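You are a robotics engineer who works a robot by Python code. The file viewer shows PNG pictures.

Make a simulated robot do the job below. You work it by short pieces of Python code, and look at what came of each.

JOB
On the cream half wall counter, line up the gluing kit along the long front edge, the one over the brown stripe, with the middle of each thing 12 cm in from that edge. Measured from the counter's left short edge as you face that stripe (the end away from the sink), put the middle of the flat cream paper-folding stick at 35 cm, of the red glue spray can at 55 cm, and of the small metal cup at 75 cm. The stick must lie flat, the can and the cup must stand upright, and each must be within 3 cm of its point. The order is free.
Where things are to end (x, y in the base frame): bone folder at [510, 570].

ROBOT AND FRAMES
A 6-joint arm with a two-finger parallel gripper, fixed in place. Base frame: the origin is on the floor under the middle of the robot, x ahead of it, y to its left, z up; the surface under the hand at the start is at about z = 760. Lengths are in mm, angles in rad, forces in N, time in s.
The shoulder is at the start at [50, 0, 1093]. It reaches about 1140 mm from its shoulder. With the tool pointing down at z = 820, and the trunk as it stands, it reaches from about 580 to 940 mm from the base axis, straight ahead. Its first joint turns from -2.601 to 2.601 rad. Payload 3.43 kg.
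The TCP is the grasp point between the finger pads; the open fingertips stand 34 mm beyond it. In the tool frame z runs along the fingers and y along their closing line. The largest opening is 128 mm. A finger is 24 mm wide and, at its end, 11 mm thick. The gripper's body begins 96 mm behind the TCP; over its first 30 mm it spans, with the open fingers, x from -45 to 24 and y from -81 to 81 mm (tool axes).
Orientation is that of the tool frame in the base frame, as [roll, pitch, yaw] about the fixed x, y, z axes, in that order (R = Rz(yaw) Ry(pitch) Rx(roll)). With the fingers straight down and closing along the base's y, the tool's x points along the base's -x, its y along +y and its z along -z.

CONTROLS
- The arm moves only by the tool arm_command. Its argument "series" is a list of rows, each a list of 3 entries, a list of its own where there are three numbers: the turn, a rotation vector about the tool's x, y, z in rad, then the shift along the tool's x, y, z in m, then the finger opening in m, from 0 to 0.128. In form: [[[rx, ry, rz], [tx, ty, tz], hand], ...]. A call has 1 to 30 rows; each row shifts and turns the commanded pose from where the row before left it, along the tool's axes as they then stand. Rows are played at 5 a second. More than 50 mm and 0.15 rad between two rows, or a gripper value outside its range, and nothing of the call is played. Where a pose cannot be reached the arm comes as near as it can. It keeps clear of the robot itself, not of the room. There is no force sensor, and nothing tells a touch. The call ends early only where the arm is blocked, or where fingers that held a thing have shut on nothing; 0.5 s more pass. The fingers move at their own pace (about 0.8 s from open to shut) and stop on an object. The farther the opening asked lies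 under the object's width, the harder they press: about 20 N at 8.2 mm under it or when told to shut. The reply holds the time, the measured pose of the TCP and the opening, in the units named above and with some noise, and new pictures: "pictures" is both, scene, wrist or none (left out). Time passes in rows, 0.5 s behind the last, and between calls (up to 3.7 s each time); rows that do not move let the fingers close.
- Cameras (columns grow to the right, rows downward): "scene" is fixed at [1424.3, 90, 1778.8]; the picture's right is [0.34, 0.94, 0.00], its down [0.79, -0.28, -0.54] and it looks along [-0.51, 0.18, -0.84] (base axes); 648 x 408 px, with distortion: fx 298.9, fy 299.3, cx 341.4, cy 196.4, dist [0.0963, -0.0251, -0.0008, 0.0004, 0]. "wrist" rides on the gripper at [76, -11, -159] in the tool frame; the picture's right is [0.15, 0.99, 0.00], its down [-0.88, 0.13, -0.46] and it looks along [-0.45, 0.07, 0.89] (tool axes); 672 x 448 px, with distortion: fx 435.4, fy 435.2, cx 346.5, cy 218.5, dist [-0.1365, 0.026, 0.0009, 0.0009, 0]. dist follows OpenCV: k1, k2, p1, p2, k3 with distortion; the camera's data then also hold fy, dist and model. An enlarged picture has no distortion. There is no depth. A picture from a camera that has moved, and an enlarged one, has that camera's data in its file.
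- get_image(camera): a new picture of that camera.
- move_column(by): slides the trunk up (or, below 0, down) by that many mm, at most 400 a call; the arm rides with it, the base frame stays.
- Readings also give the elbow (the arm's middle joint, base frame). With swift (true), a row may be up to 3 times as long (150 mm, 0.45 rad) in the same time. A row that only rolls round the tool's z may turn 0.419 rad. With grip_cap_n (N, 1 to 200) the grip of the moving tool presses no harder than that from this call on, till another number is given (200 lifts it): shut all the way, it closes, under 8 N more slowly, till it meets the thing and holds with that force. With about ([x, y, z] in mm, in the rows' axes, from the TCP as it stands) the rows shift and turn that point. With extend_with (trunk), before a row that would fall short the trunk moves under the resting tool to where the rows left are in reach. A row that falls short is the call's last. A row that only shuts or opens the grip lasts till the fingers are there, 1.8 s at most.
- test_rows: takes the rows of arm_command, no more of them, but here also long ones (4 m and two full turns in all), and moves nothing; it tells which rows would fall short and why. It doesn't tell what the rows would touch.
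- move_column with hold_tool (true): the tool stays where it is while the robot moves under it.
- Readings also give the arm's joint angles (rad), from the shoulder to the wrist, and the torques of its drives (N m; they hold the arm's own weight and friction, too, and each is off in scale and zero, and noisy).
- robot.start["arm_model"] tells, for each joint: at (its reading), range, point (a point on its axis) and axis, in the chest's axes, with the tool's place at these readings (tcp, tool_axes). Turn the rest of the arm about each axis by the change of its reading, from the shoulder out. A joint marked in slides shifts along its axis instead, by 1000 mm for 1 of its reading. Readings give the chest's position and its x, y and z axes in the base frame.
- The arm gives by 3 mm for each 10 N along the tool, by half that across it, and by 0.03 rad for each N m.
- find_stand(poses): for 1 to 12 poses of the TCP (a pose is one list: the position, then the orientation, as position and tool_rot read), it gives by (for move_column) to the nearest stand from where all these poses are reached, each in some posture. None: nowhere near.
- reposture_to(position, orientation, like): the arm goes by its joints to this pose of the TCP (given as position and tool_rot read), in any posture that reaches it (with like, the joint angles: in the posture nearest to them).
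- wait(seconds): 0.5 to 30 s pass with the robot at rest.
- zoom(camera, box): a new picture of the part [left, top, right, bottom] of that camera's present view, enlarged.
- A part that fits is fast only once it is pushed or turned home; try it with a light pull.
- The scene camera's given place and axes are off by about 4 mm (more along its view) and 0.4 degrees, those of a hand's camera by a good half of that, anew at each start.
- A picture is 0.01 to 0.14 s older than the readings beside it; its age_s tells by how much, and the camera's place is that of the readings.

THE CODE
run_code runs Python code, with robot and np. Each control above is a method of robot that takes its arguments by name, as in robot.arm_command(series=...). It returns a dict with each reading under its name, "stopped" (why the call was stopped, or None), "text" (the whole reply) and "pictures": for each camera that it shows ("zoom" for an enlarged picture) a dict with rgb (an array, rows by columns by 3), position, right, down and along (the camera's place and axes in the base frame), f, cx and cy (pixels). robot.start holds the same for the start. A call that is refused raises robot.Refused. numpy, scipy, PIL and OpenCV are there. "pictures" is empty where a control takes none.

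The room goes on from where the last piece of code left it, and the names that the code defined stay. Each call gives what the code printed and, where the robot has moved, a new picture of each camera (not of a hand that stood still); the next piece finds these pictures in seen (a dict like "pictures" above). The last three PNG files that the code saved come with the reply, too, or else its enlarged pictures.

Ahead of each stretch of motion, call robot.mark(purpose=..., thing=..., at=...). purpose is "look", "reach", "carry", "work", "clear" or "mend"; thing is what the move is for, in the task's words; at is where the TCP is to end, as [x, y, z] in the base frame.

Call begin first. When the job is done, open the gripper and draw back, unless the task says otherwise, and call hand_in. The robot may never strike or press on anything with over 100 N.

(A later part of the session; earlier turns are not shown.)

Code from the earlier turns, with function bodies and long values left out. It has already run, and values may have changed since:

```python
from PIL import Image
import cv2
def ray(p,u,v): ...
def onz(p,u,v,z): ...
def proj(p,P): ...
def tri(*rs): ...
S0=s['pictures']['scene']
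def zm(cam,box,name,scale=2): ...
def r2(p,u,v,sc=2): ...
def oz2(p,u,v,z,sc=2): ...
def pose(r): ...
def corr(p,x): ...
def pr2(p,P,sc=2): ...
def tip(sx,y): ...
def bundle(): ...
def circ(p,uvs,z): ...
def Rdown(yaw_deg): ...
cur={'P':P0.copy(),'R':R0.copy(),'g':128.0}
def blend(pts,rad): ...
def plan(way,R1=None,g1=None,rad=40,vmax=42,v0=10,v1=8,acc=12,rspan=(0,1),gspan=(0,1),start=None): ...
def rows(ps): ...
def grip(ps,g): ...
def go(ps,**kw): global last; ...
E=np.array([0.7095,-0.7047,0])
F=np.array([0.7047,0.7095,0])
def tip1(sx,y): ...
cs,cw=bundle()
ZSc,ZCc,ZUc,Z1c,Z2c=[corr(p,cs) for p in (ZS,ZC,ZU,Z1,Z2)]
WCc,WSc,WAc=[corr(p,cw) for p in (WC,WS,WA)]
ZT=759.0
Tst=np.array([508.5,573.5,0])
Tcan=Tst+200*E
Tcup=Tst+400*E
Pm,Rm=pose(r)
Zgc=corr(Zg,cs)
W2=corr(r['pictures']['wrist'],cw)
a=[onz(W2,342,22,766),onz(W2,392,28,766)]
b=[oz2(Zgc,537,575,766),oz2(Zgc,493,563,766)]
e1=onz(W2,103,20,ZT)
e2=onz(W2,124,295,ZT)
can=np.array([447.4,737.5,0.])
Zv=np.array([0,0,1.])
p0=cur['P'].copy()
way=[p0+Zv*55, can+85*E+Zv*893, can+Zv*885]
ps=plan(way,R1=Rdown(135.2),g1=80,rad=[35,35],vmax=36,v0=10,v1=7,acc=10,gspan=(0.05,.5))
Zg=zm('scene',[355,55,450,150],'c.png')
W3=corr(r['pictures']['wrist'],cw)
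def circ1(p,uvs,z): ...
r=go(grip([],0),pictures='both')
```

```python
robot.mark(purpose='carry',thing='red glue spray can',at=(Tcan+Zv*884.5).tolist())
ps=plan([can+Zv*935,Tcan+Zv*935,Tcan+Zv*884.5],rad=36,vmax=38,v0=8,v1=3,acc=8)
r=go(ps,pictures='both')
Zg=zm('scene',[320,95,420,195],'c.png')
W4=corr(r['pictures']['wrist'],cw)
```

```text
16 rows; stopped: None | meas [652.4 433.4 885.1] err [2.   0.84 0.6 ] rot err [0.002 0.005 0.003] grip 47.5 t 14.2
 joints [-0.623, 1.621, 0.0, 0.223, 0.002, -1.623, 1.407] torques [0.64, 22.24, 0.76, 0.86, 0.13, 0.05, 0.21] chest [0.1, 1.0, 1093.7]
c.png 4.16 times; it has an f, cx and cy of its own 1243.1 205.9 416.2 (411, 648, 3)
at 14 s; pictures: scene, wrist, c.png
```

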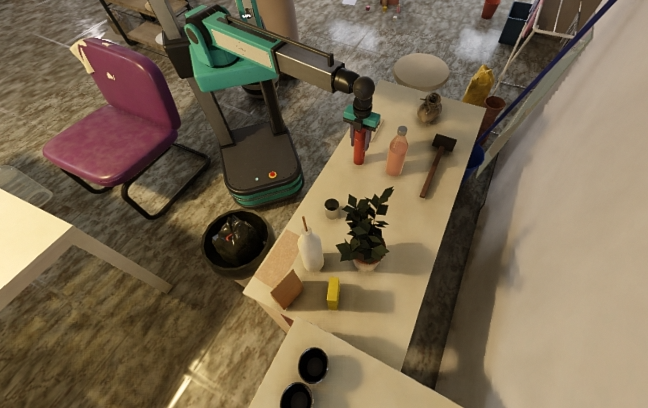

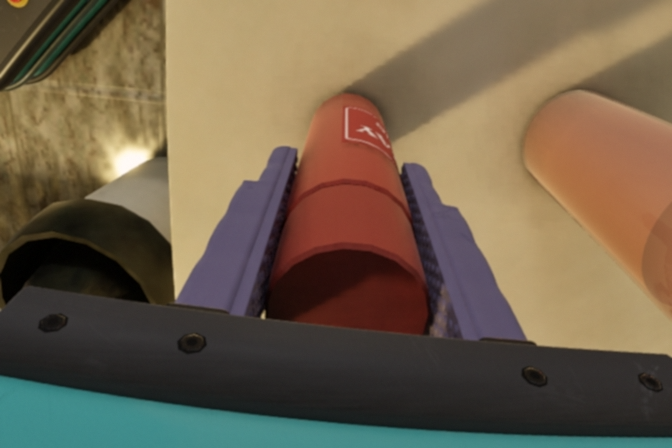

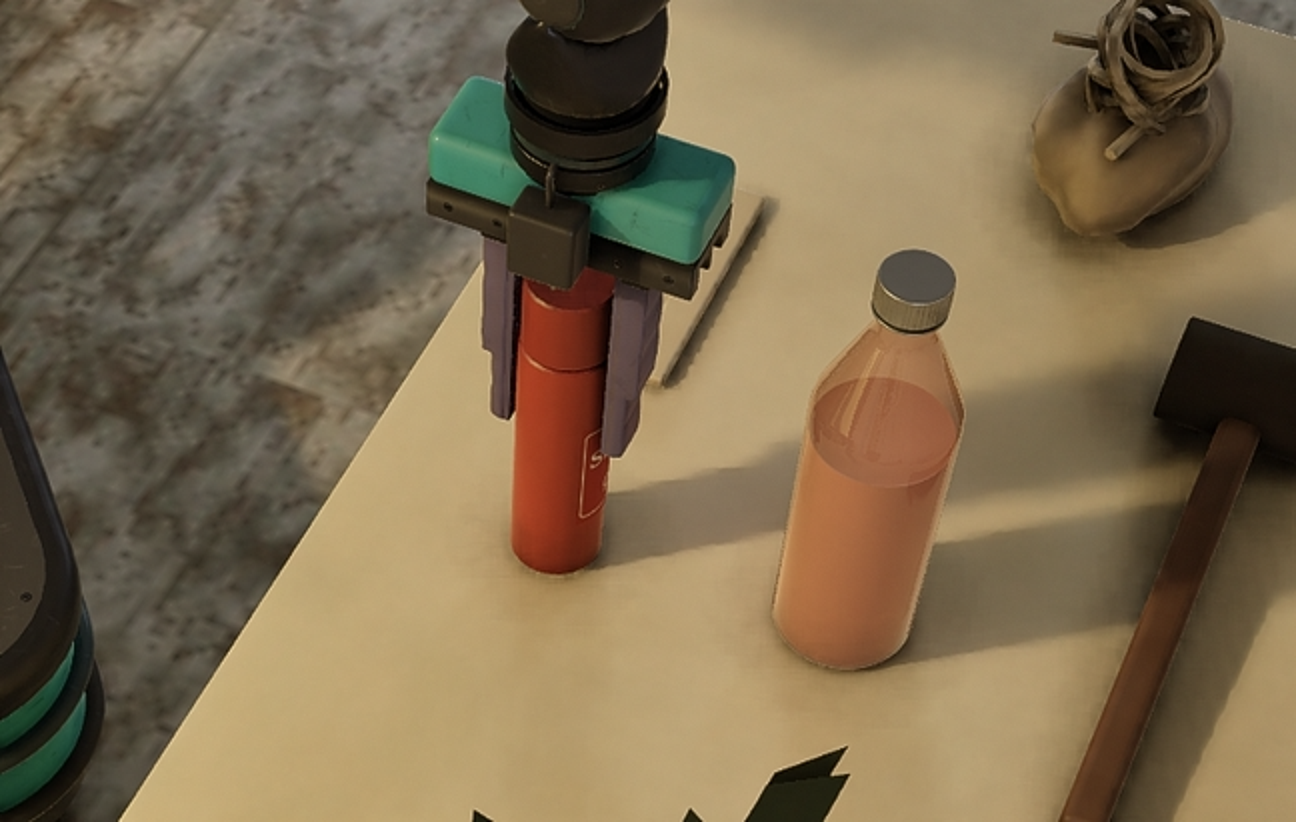

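```python
e1=onz(W4,166,20,ZT);e2=onz(W4,174,290,ZT);print('edge',e1,e2,(Tcan-e1)@F,(Tcan-e2)@F)
print('cup',circ(ZUc,[(543,525),(565,560),(600,582),(645,590),(690,583),(725,560),(748,520)],ZT))
cup=np.array([864,241,0.])
robot.mark(purpose='clear',thing='red glue spray can',at=(Tcan+Zv*884.5).tolist())
r=go(grip([],86),pictures='wrist')
robot.mark(purpose='reach',thing='small metal cup',at=(cup+Zv*810).tolist())
ps=plan([Tcan+90*E+Zv*890,cup-40*E+Zv*882],R1=Rdown(190),rad=40,vmax=34,v0=10,v1=10,acc=10,rspan=(0.22,1))
print(robot.test_rows(series=rows(ps))['text'])
if r['grip_width']>80:
    r=go(ps,pictures='both')
    Zg=zm('scene',[290,115,410,235],'c.png')
    W5=zm('wrist',[0,0,672,448],'a.png')
```

```text
edge [527.828 385.029 759.   ] [673.103 239.768 759.   ] 120.09955744399127 120.78715802998641
cup (array([862.568, 241.297]), np.float64(27.754014247142692))
1 rows; stopped: None | meas [651.3 432.9 883.2] err [ 0.9   0.34 -1.3 ] rot err [0.002 0.003 0.003] grip 85.6 t 15.0
 joints [-0.623, 1.62, 0.0, 0.222, 0.002, -1.621, 1.407] torques [-0.13, 23.63, 0.46, 0.96, 0.04, 0.02, 0.22] chest [0.1, 0.9, 1093.6]
every row is in reach
11 rows; stopped: None | meas [836.3 269.2 882.5] err [0.68  0.012 0.5  ] rot err [-0.001  0.004 -0.002] grip 85.6 t 17.7
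 joints [-0.33, 1.613, 0.0, 0.312, 0.0, -1.616, 0.154] torques [-0.52, 25.78, 0.51, 1.93, -0.06, 0.1, 0.2] chest [0.0, 0.9, 1093.6]
c.png 3.45 times; it has an f, cx and cy of its own 1030.2 294.7 277.9 (411, 648, 3)
a.png 0.87 times; it has an f, cx and cy of its own 380.2 348.0 218.9 (448, 672, 3)
at 18 s; pictures: scene, wrist, c.png, a.png
```

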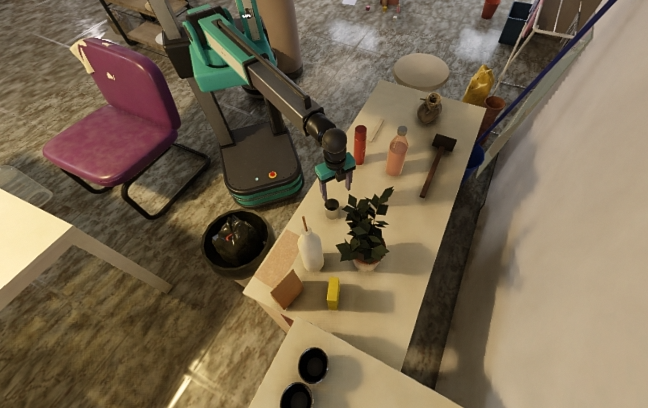

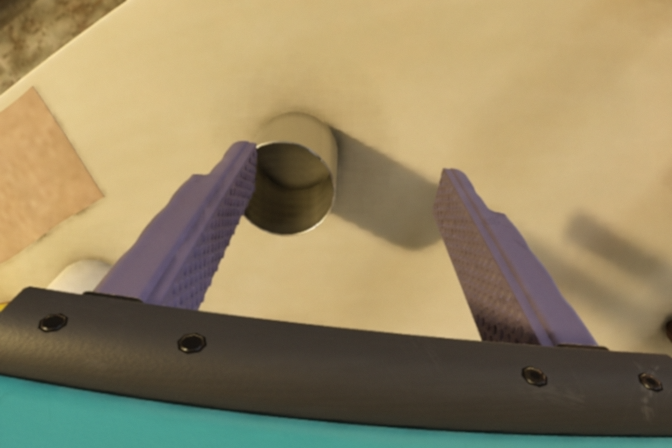

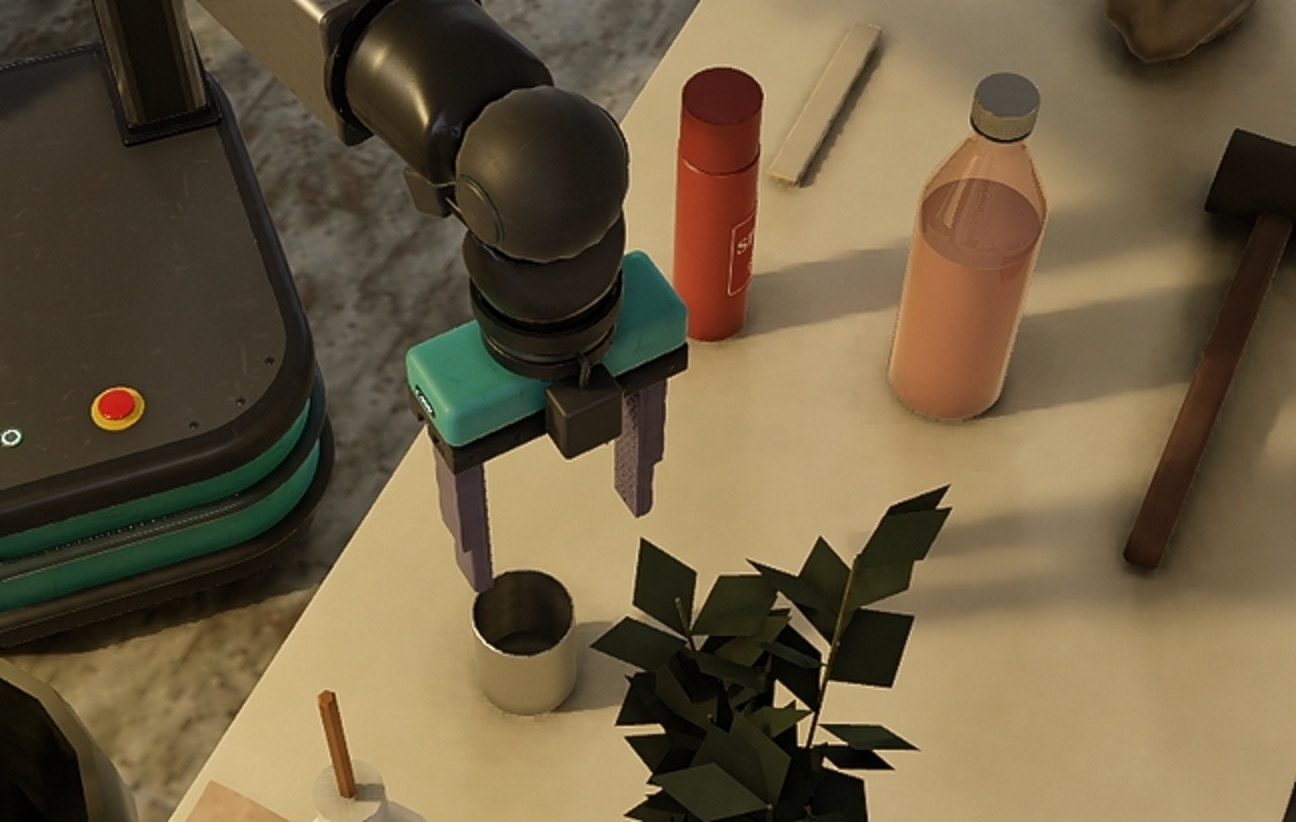

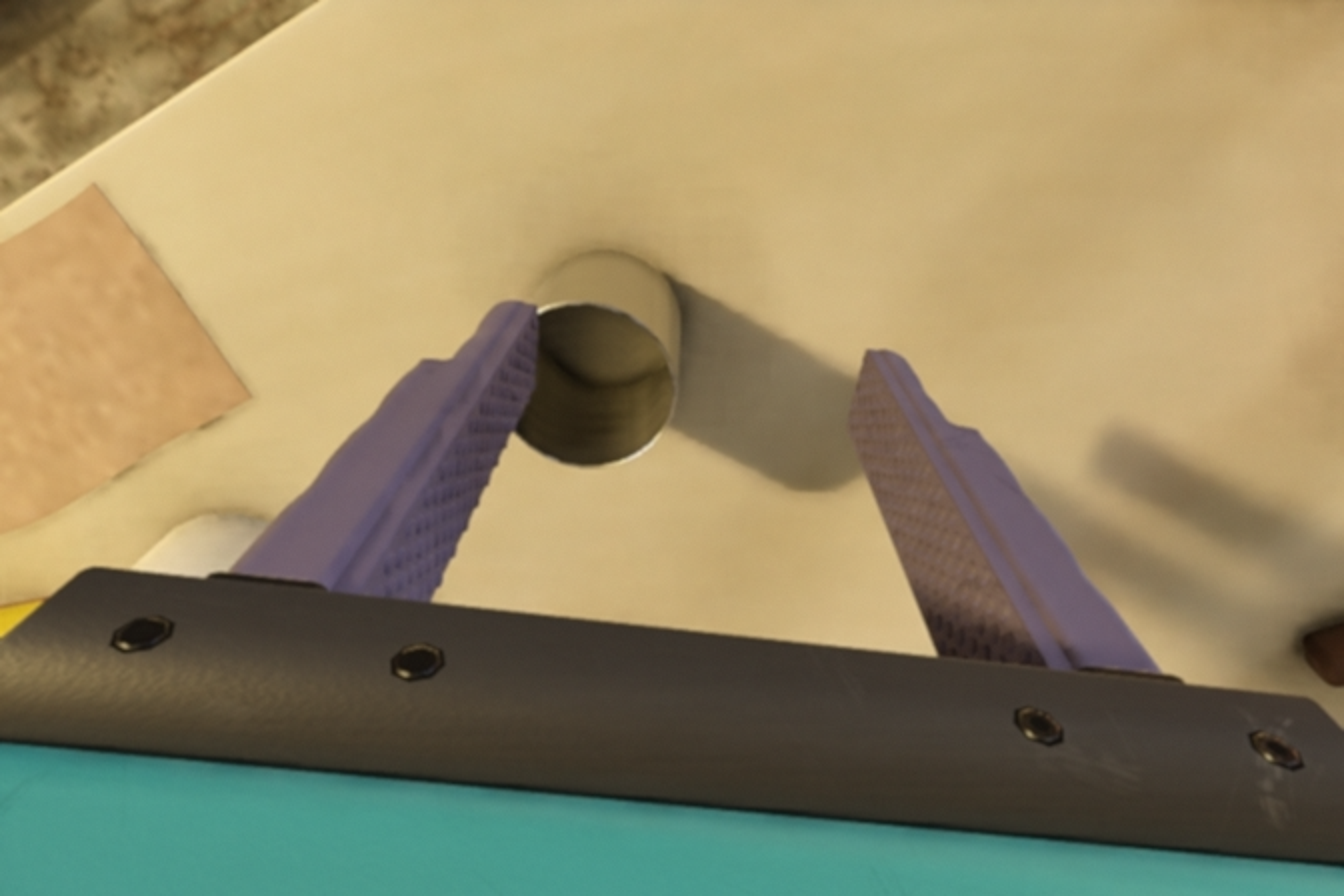

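```python
W5c=corr(W5,cw)
for z_ in (818,822,826):
    print(z_,circ(W5c,[(545,308),(585,303),(630,315),(662,350),(673,395),(655,440),(620,461),(585,466),(545,455),(518,432)],z_),circ(ZUc,[(527,370),(560,298),(637,272),(720,302),(750,370),(715,438),(637,463),(562,437)],z_))
Zgc=corr(Zg,cs)
im=np.array(Image.open('c.png').convert('RGB')).copy()
def box(P,R,lo,hi,col):
    c=np.array([[x,y,z] for x in(lo[0],hi[0]) for y in (lo[1],hi[1]) for z in (lo[2],hi[2])])@R.T+P
    h=cv2.convexHull(pr2(Zgc,c).astype(np.int32));cv2.polylines(im,[h],True,col,2)
for P,R,col in [(cur['P'],cur['R'],(0,0,255)),(np.array([863,241,816.]),Rdown(198),(255,0,0))]:
    box(P,R,(-22,-70,-150),(22,70,-96),col);box(P,R,(-45,-18,-150),(0,18,-96),col)
    box(P,R,(-12,43,-96),(12,58,34),col);box(P,R,(-12,-58,-96),(12,-43,34),col)
Image.fromarray(im).save('b.png')
```

```text
818 (array([864.732, 240.334]), np.float64(28.076360616565264)) (array([858.642, 242.554]), np.float64(28.0139282988259))
822 (array([862.894, 240.4  ]), np.float64(27.569748267310658)) (array([860.994, 241.916]), np.float64(27.896828005950006))
826 (array([861.057, 240.467]), np.float64(27.063135918030166)) (array([863.346, 241.279]), np.float64(27.779727713081147))
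at 18 s; pictures: b.png
```

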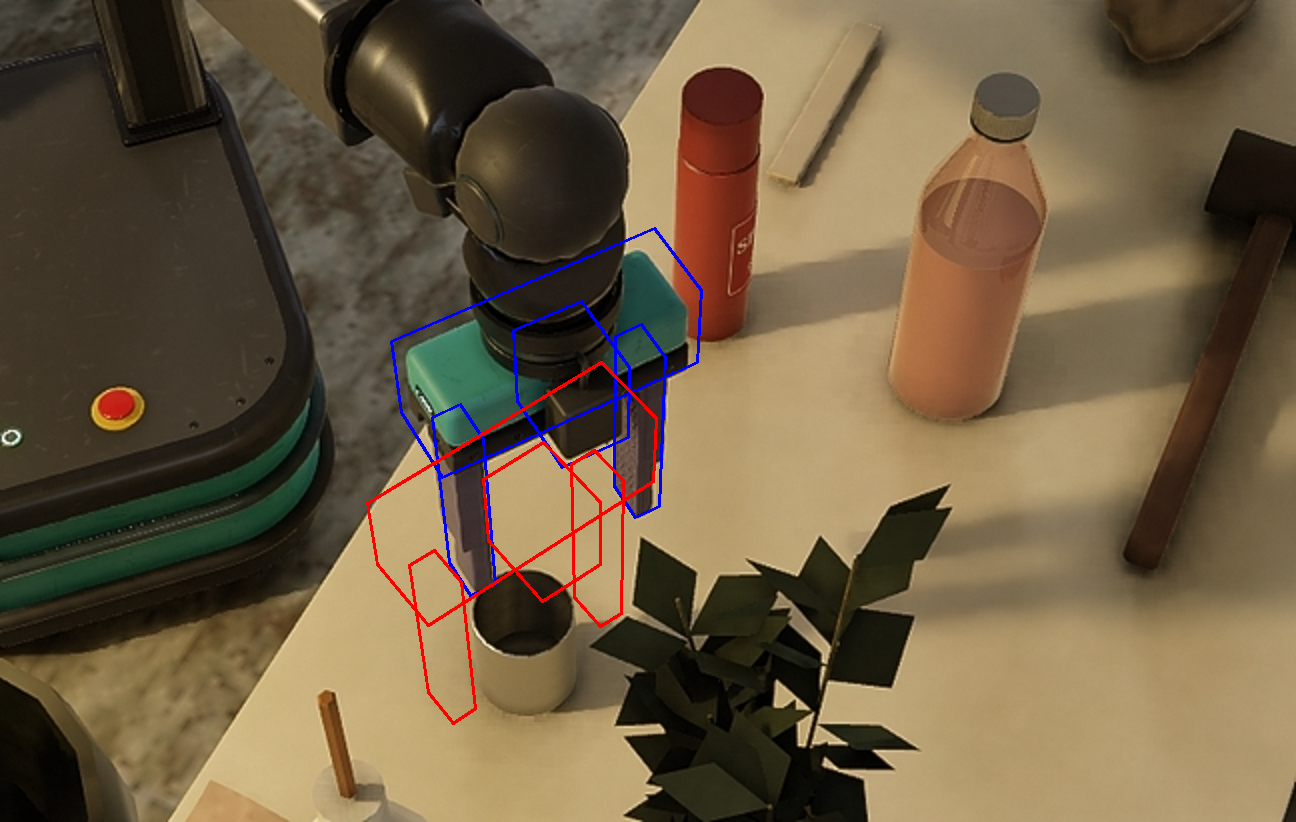

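```python
cup=np.array([862.0,240.8,0.]);GZ=814.
robot.mark(purpose='reach',thing='small metal cup',at=(cup+Zv*GZ).tolist())
ps=plan([cup+Zv*868,cup+Zv*GZ],R1=Rdown(198),rad=20,vmax=22,v0=10,v1=6,acc=8,rspan=(0,.6))
for p in ps: print(p['P'])
ps=grip(grip(ps,86),0)
r=go(ps,pictures='both')
Zg=zm('scene',[290,140,390,240],'c.png')
```

```text
[841.914 262.414 878.66 ]
[853.097 250.38  872.145]
[861.506 241.332 855.243]
[862.    240.8   833.663]
[862.    240.8   819.899]
[862.  240.8 814. ]
8 rows; stopped: None | meas [863.4 241.3 812.3] err [ 1.4  0.5 -1.7] rot err [ 0.     0.004 -0.002] grip 55.5 t 20.5
 joints [-0.288, 1.531, 0.0, 0.33, -0.002, -1.536, -0.028] torques [0.03, 26.44, 0.16, -1.56, 0.0, -0.04, 0.2] chest [0.1, 0.9, 1093.6]
c.png 4.12 times; it has an f, cx and cy of its own 1232.2 329.7 231.4 (411, 648, 3)
at 21 s; pictures: scene, wrist, c.png
```

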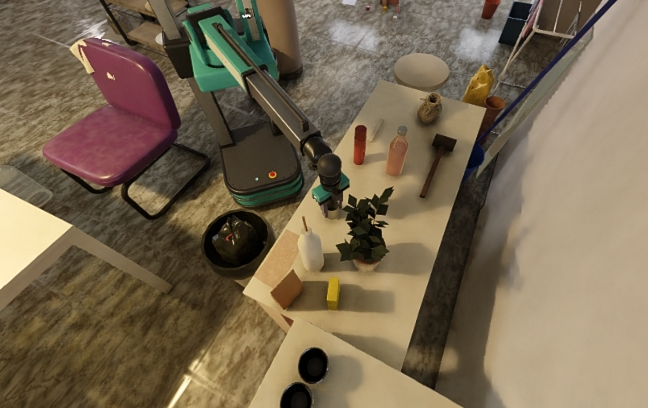

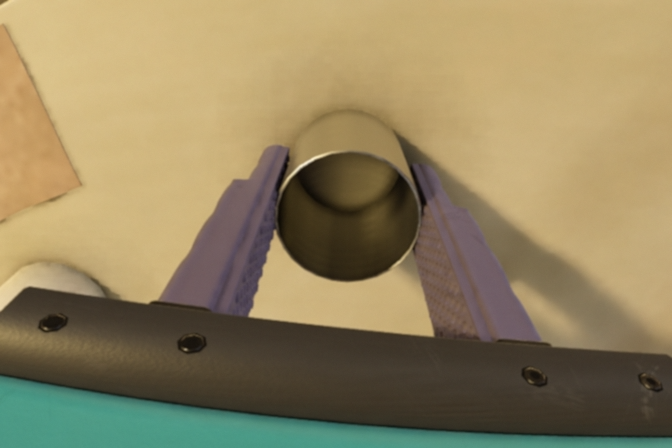

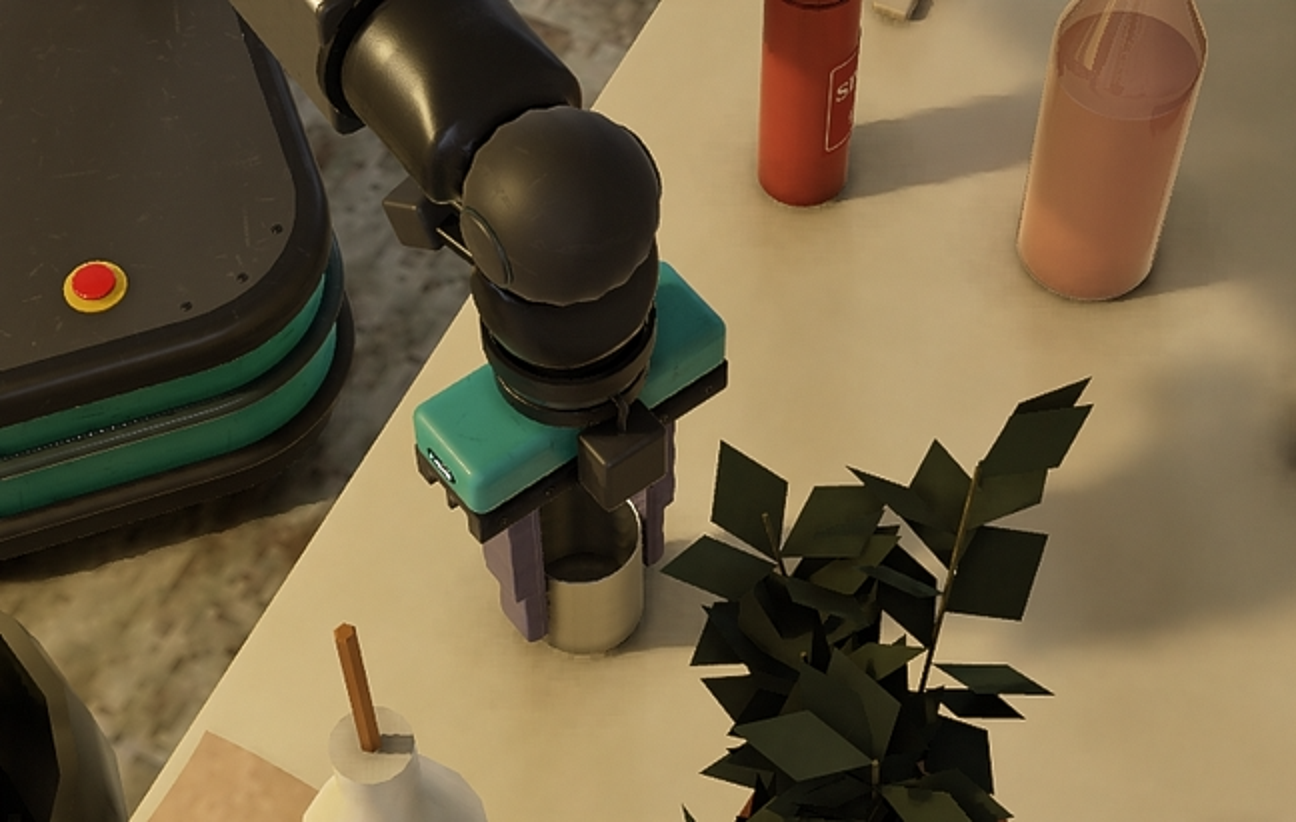

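```python
robot.mark(purpose='carry',thing='small metal cup',at=(Tcup+Zv*813).tolist())
ps=plan([cup+Zv*842,Tcup+Zv*842,Tcup+Zv*813],rad=22,vmax=26,v0=8,v1=3,acc=7)
r=go(ps,pictures='both')
Zg=zm('scene',[290,130,390,230],'c.png')
```

```text
9 rows; stopped: None | meas [794.2 293.1 813.4] err [1.9  1.48 0.4 ] rot err [ 0.     0.004 -0.002] grip 55.5 t 22.5
 joints [-0.374, 1.529, 0.0, 0.281, 0.0, -1.532, 0.058] torques [-0.39, 23.33, 0.83, -1.98, -0.09, 0.11, 0.23] chest [0.1, 0.9, 1093.7]
c.png 4.13 times; it has an f, cx and cy of its own 1234.1 329.7 272.2 (411, 648, 3)
at 23 s; pictures: scene, wrist, c.png
```

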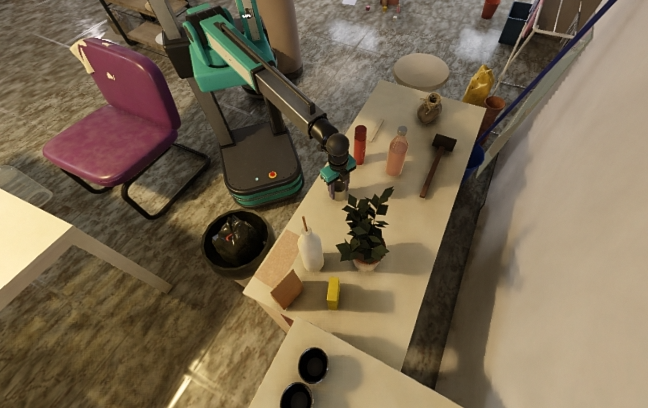

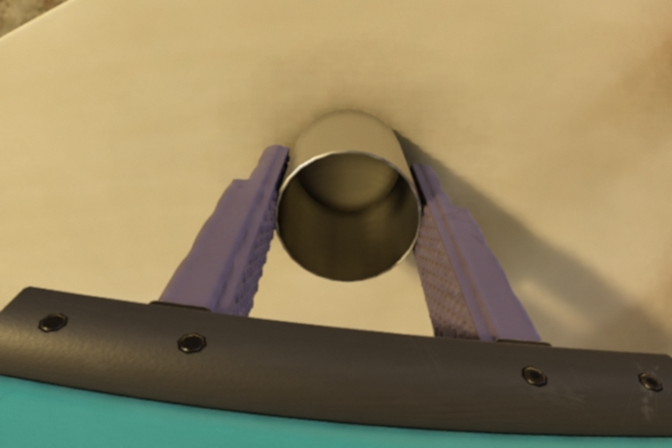

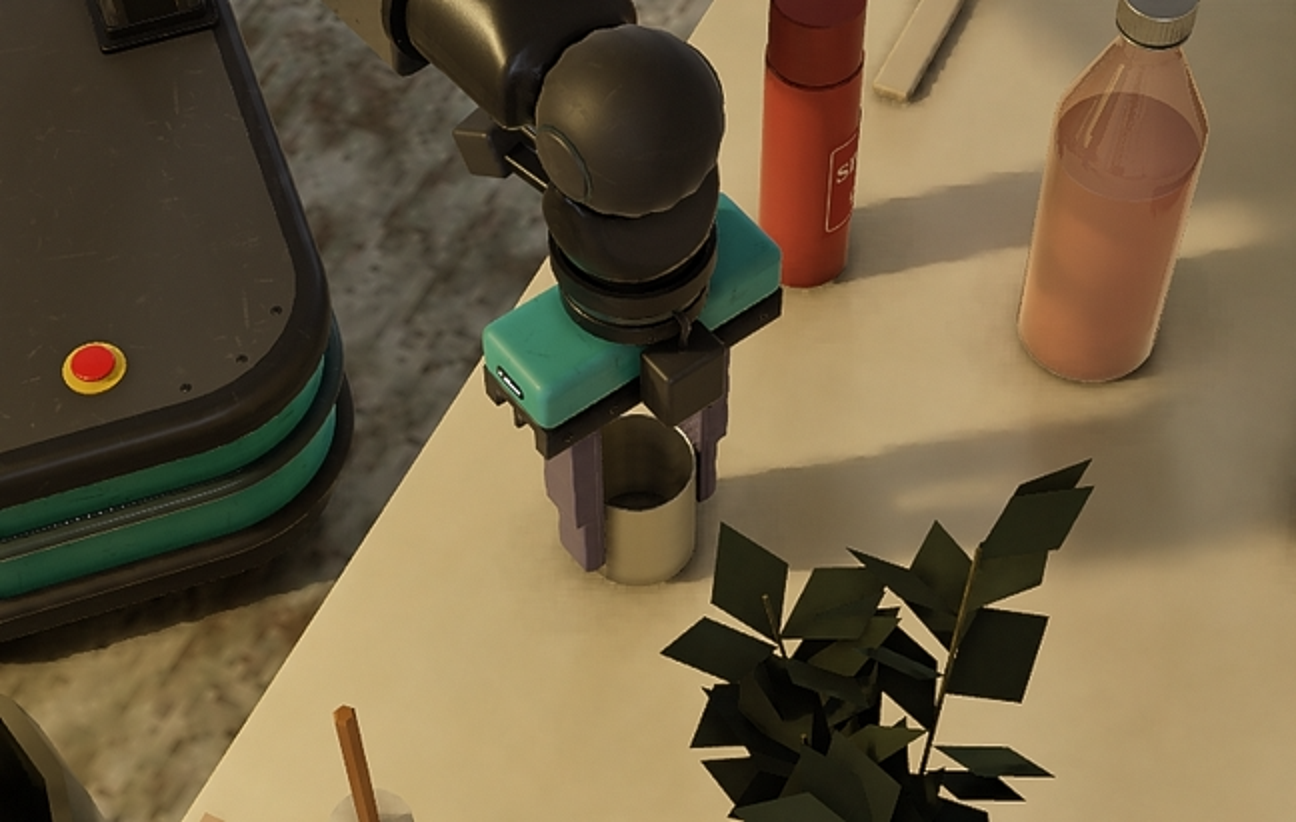

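```python
end=np.array([725,235,1000.])
robot.mark(purpose='clear',thing='small metal cup',at=end.tolist())
ps=grip([],90)
ps=ps+plan([Tcup+Zv*905,end],g1=128,rad=35,vmax=38,v0=12,v1=10,acc=12,start=ps[-1],gspan=(0.1,.9))
r=go(ps,pictures='both')
Za=zm('scene',[300,70,440,215],'a.png')
Zb=zm('scene',[315,115,390,210],'b.png')
A=np.hstack([S0['rgb'][50:340,220:500],r['pictures']['scene']['rgb'][50:340,220:500]])
Image.fromarray(A).resize((1680,870),Image.LANCZOS).save('c.png')
```

```text
10 rows; stopped: None | meas [ 725.4  235.1 1000.2] err [0.4 0.1 0.2] rot err [-0.002 -0.005 -0.003] grip 126.0 t 25.3
 joints [-0.335, 1.782, 0.0, 0.211, 0.0, -1.778, 0.019] torques [0.1, 22.29, 0.05, 5.84, -0.1, -0.08, 0.17] chest [0.0, 0.9, 1093.6]
a.png 2.88 times; it has an f, cx and cy of its own 860.8 242.8 357.1 (411, 648, 3)
b.png 4.36 times; it has an f, cx and cy of its own 1302.5 275.8 351.3 (411, 648, 3)
at 25 s; pictures: scene, wrist, a.png, b.png, c.png
```

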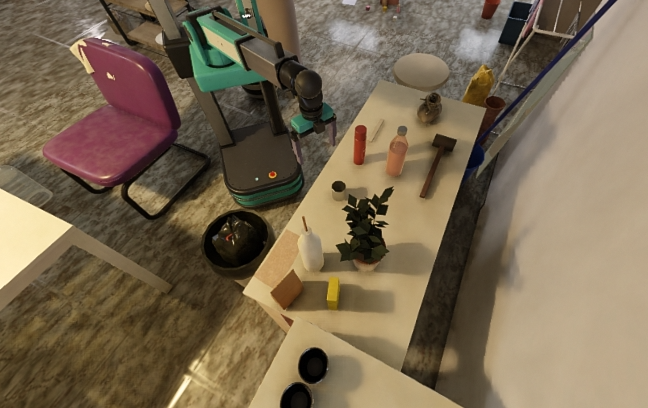

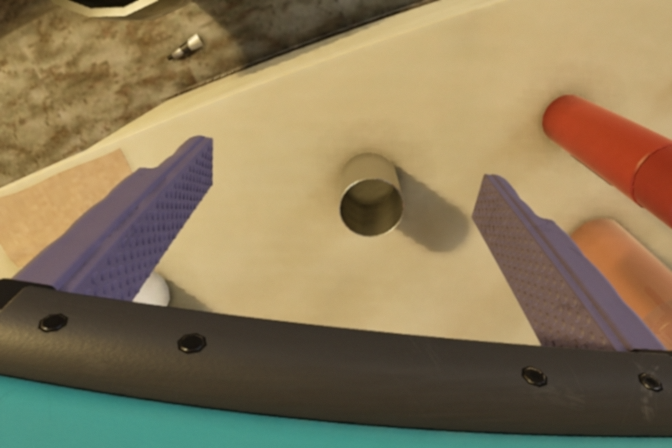

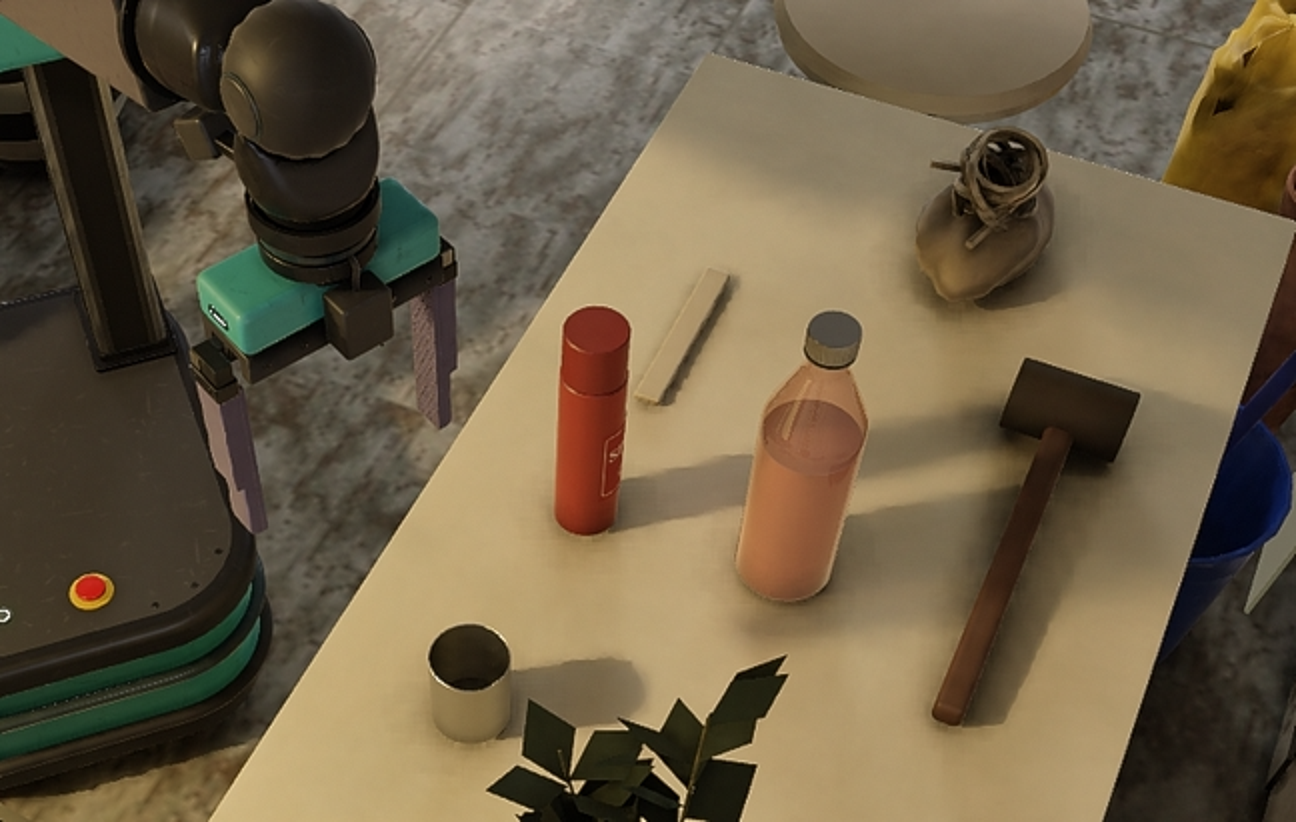

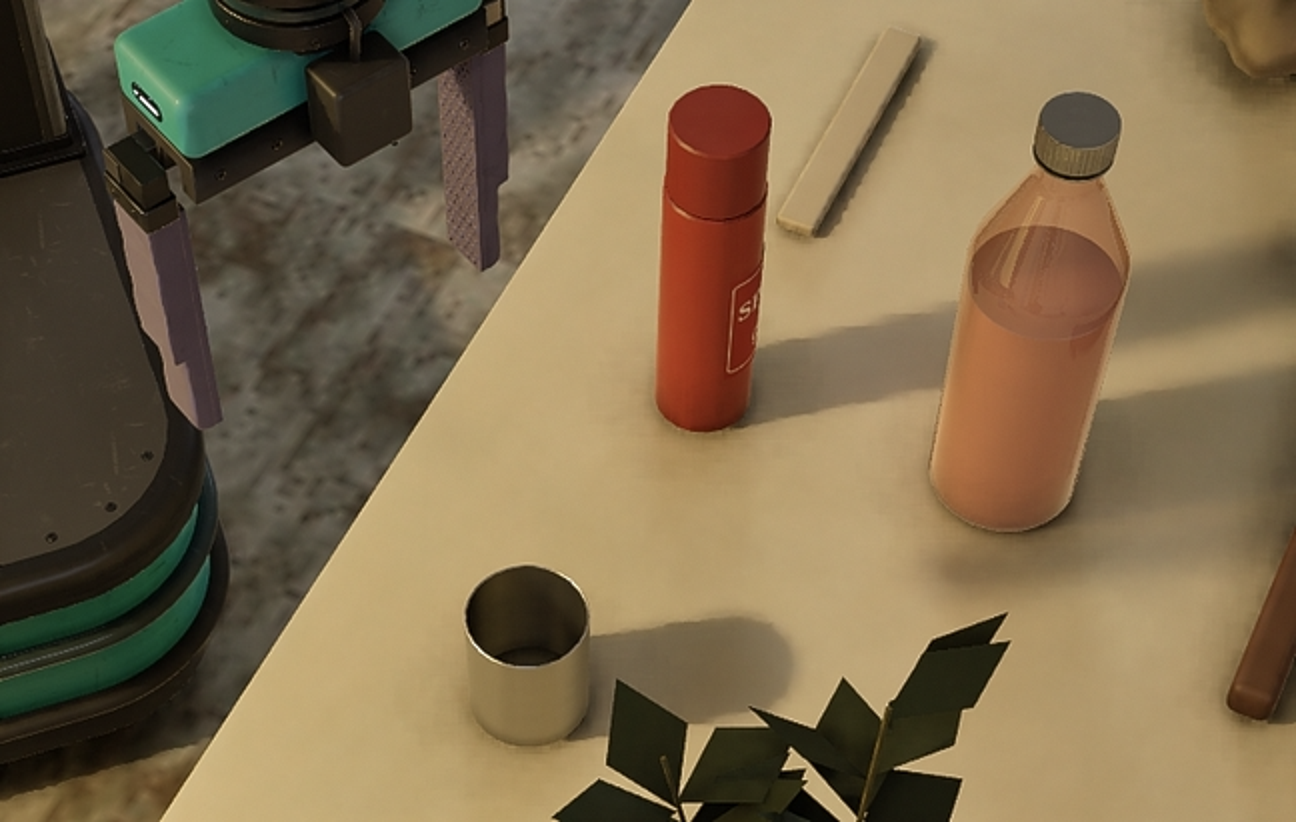

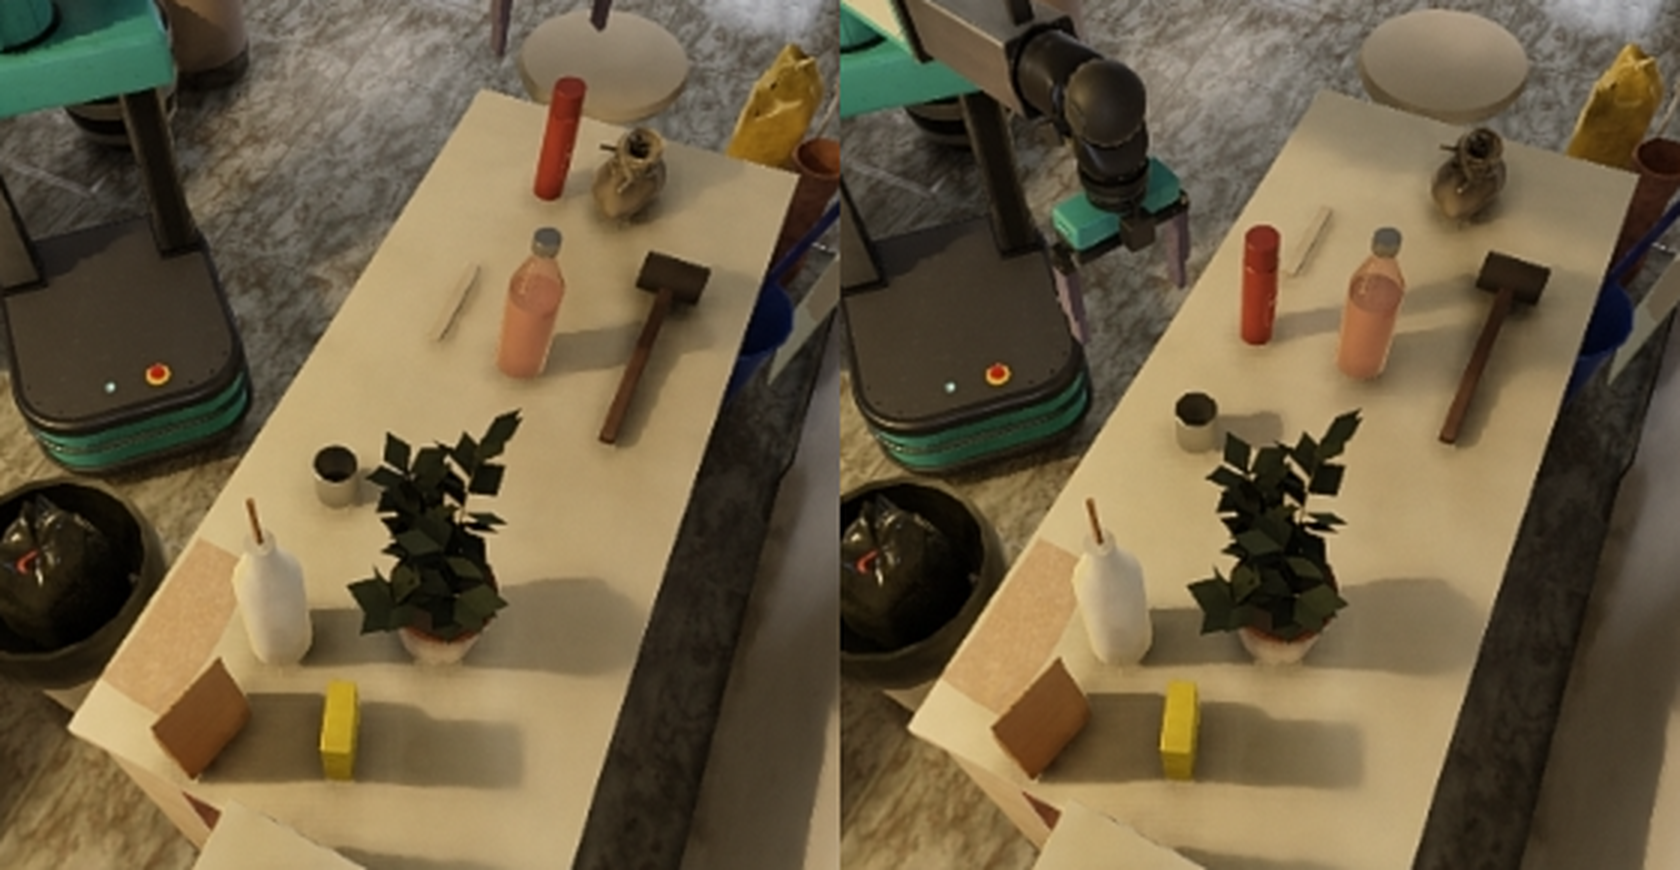

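```python
Zac,Zbc=corr(Za,cs),corr(Zb,cs)
FL=oz2(Zac,710,54,ZT);Q=oz2(Zac,210,821,ZT);e=(Q-FL)/np.linalg.norm(Q-FL);f=np.array([-e[1],e[0],0])
res={'stick':np.mean([oz2(Zbc,*uv,766) for uv in [(888,26),(921,36),(812,228),(777,217)]],0),'can':oz2(Zbc,720,121,948),'cup':oz2(Zbc,527,615,823.5)}
for k,P in res.items(): print(k,P[:2],'along',((P-FL)@e).round(1),'in',((P-FL)@f).round(1))
```

```text
stick [508.7   572.439] along 351.1 in 116.6
can [652.241 431.765] along 552.1 in 118.8
cup [792.343 291.872] along 750.1 in 119.2
at 25 s; pictures: none, as the robot has not moved
```

Request:
hand_in()

```text
Handed in.
```

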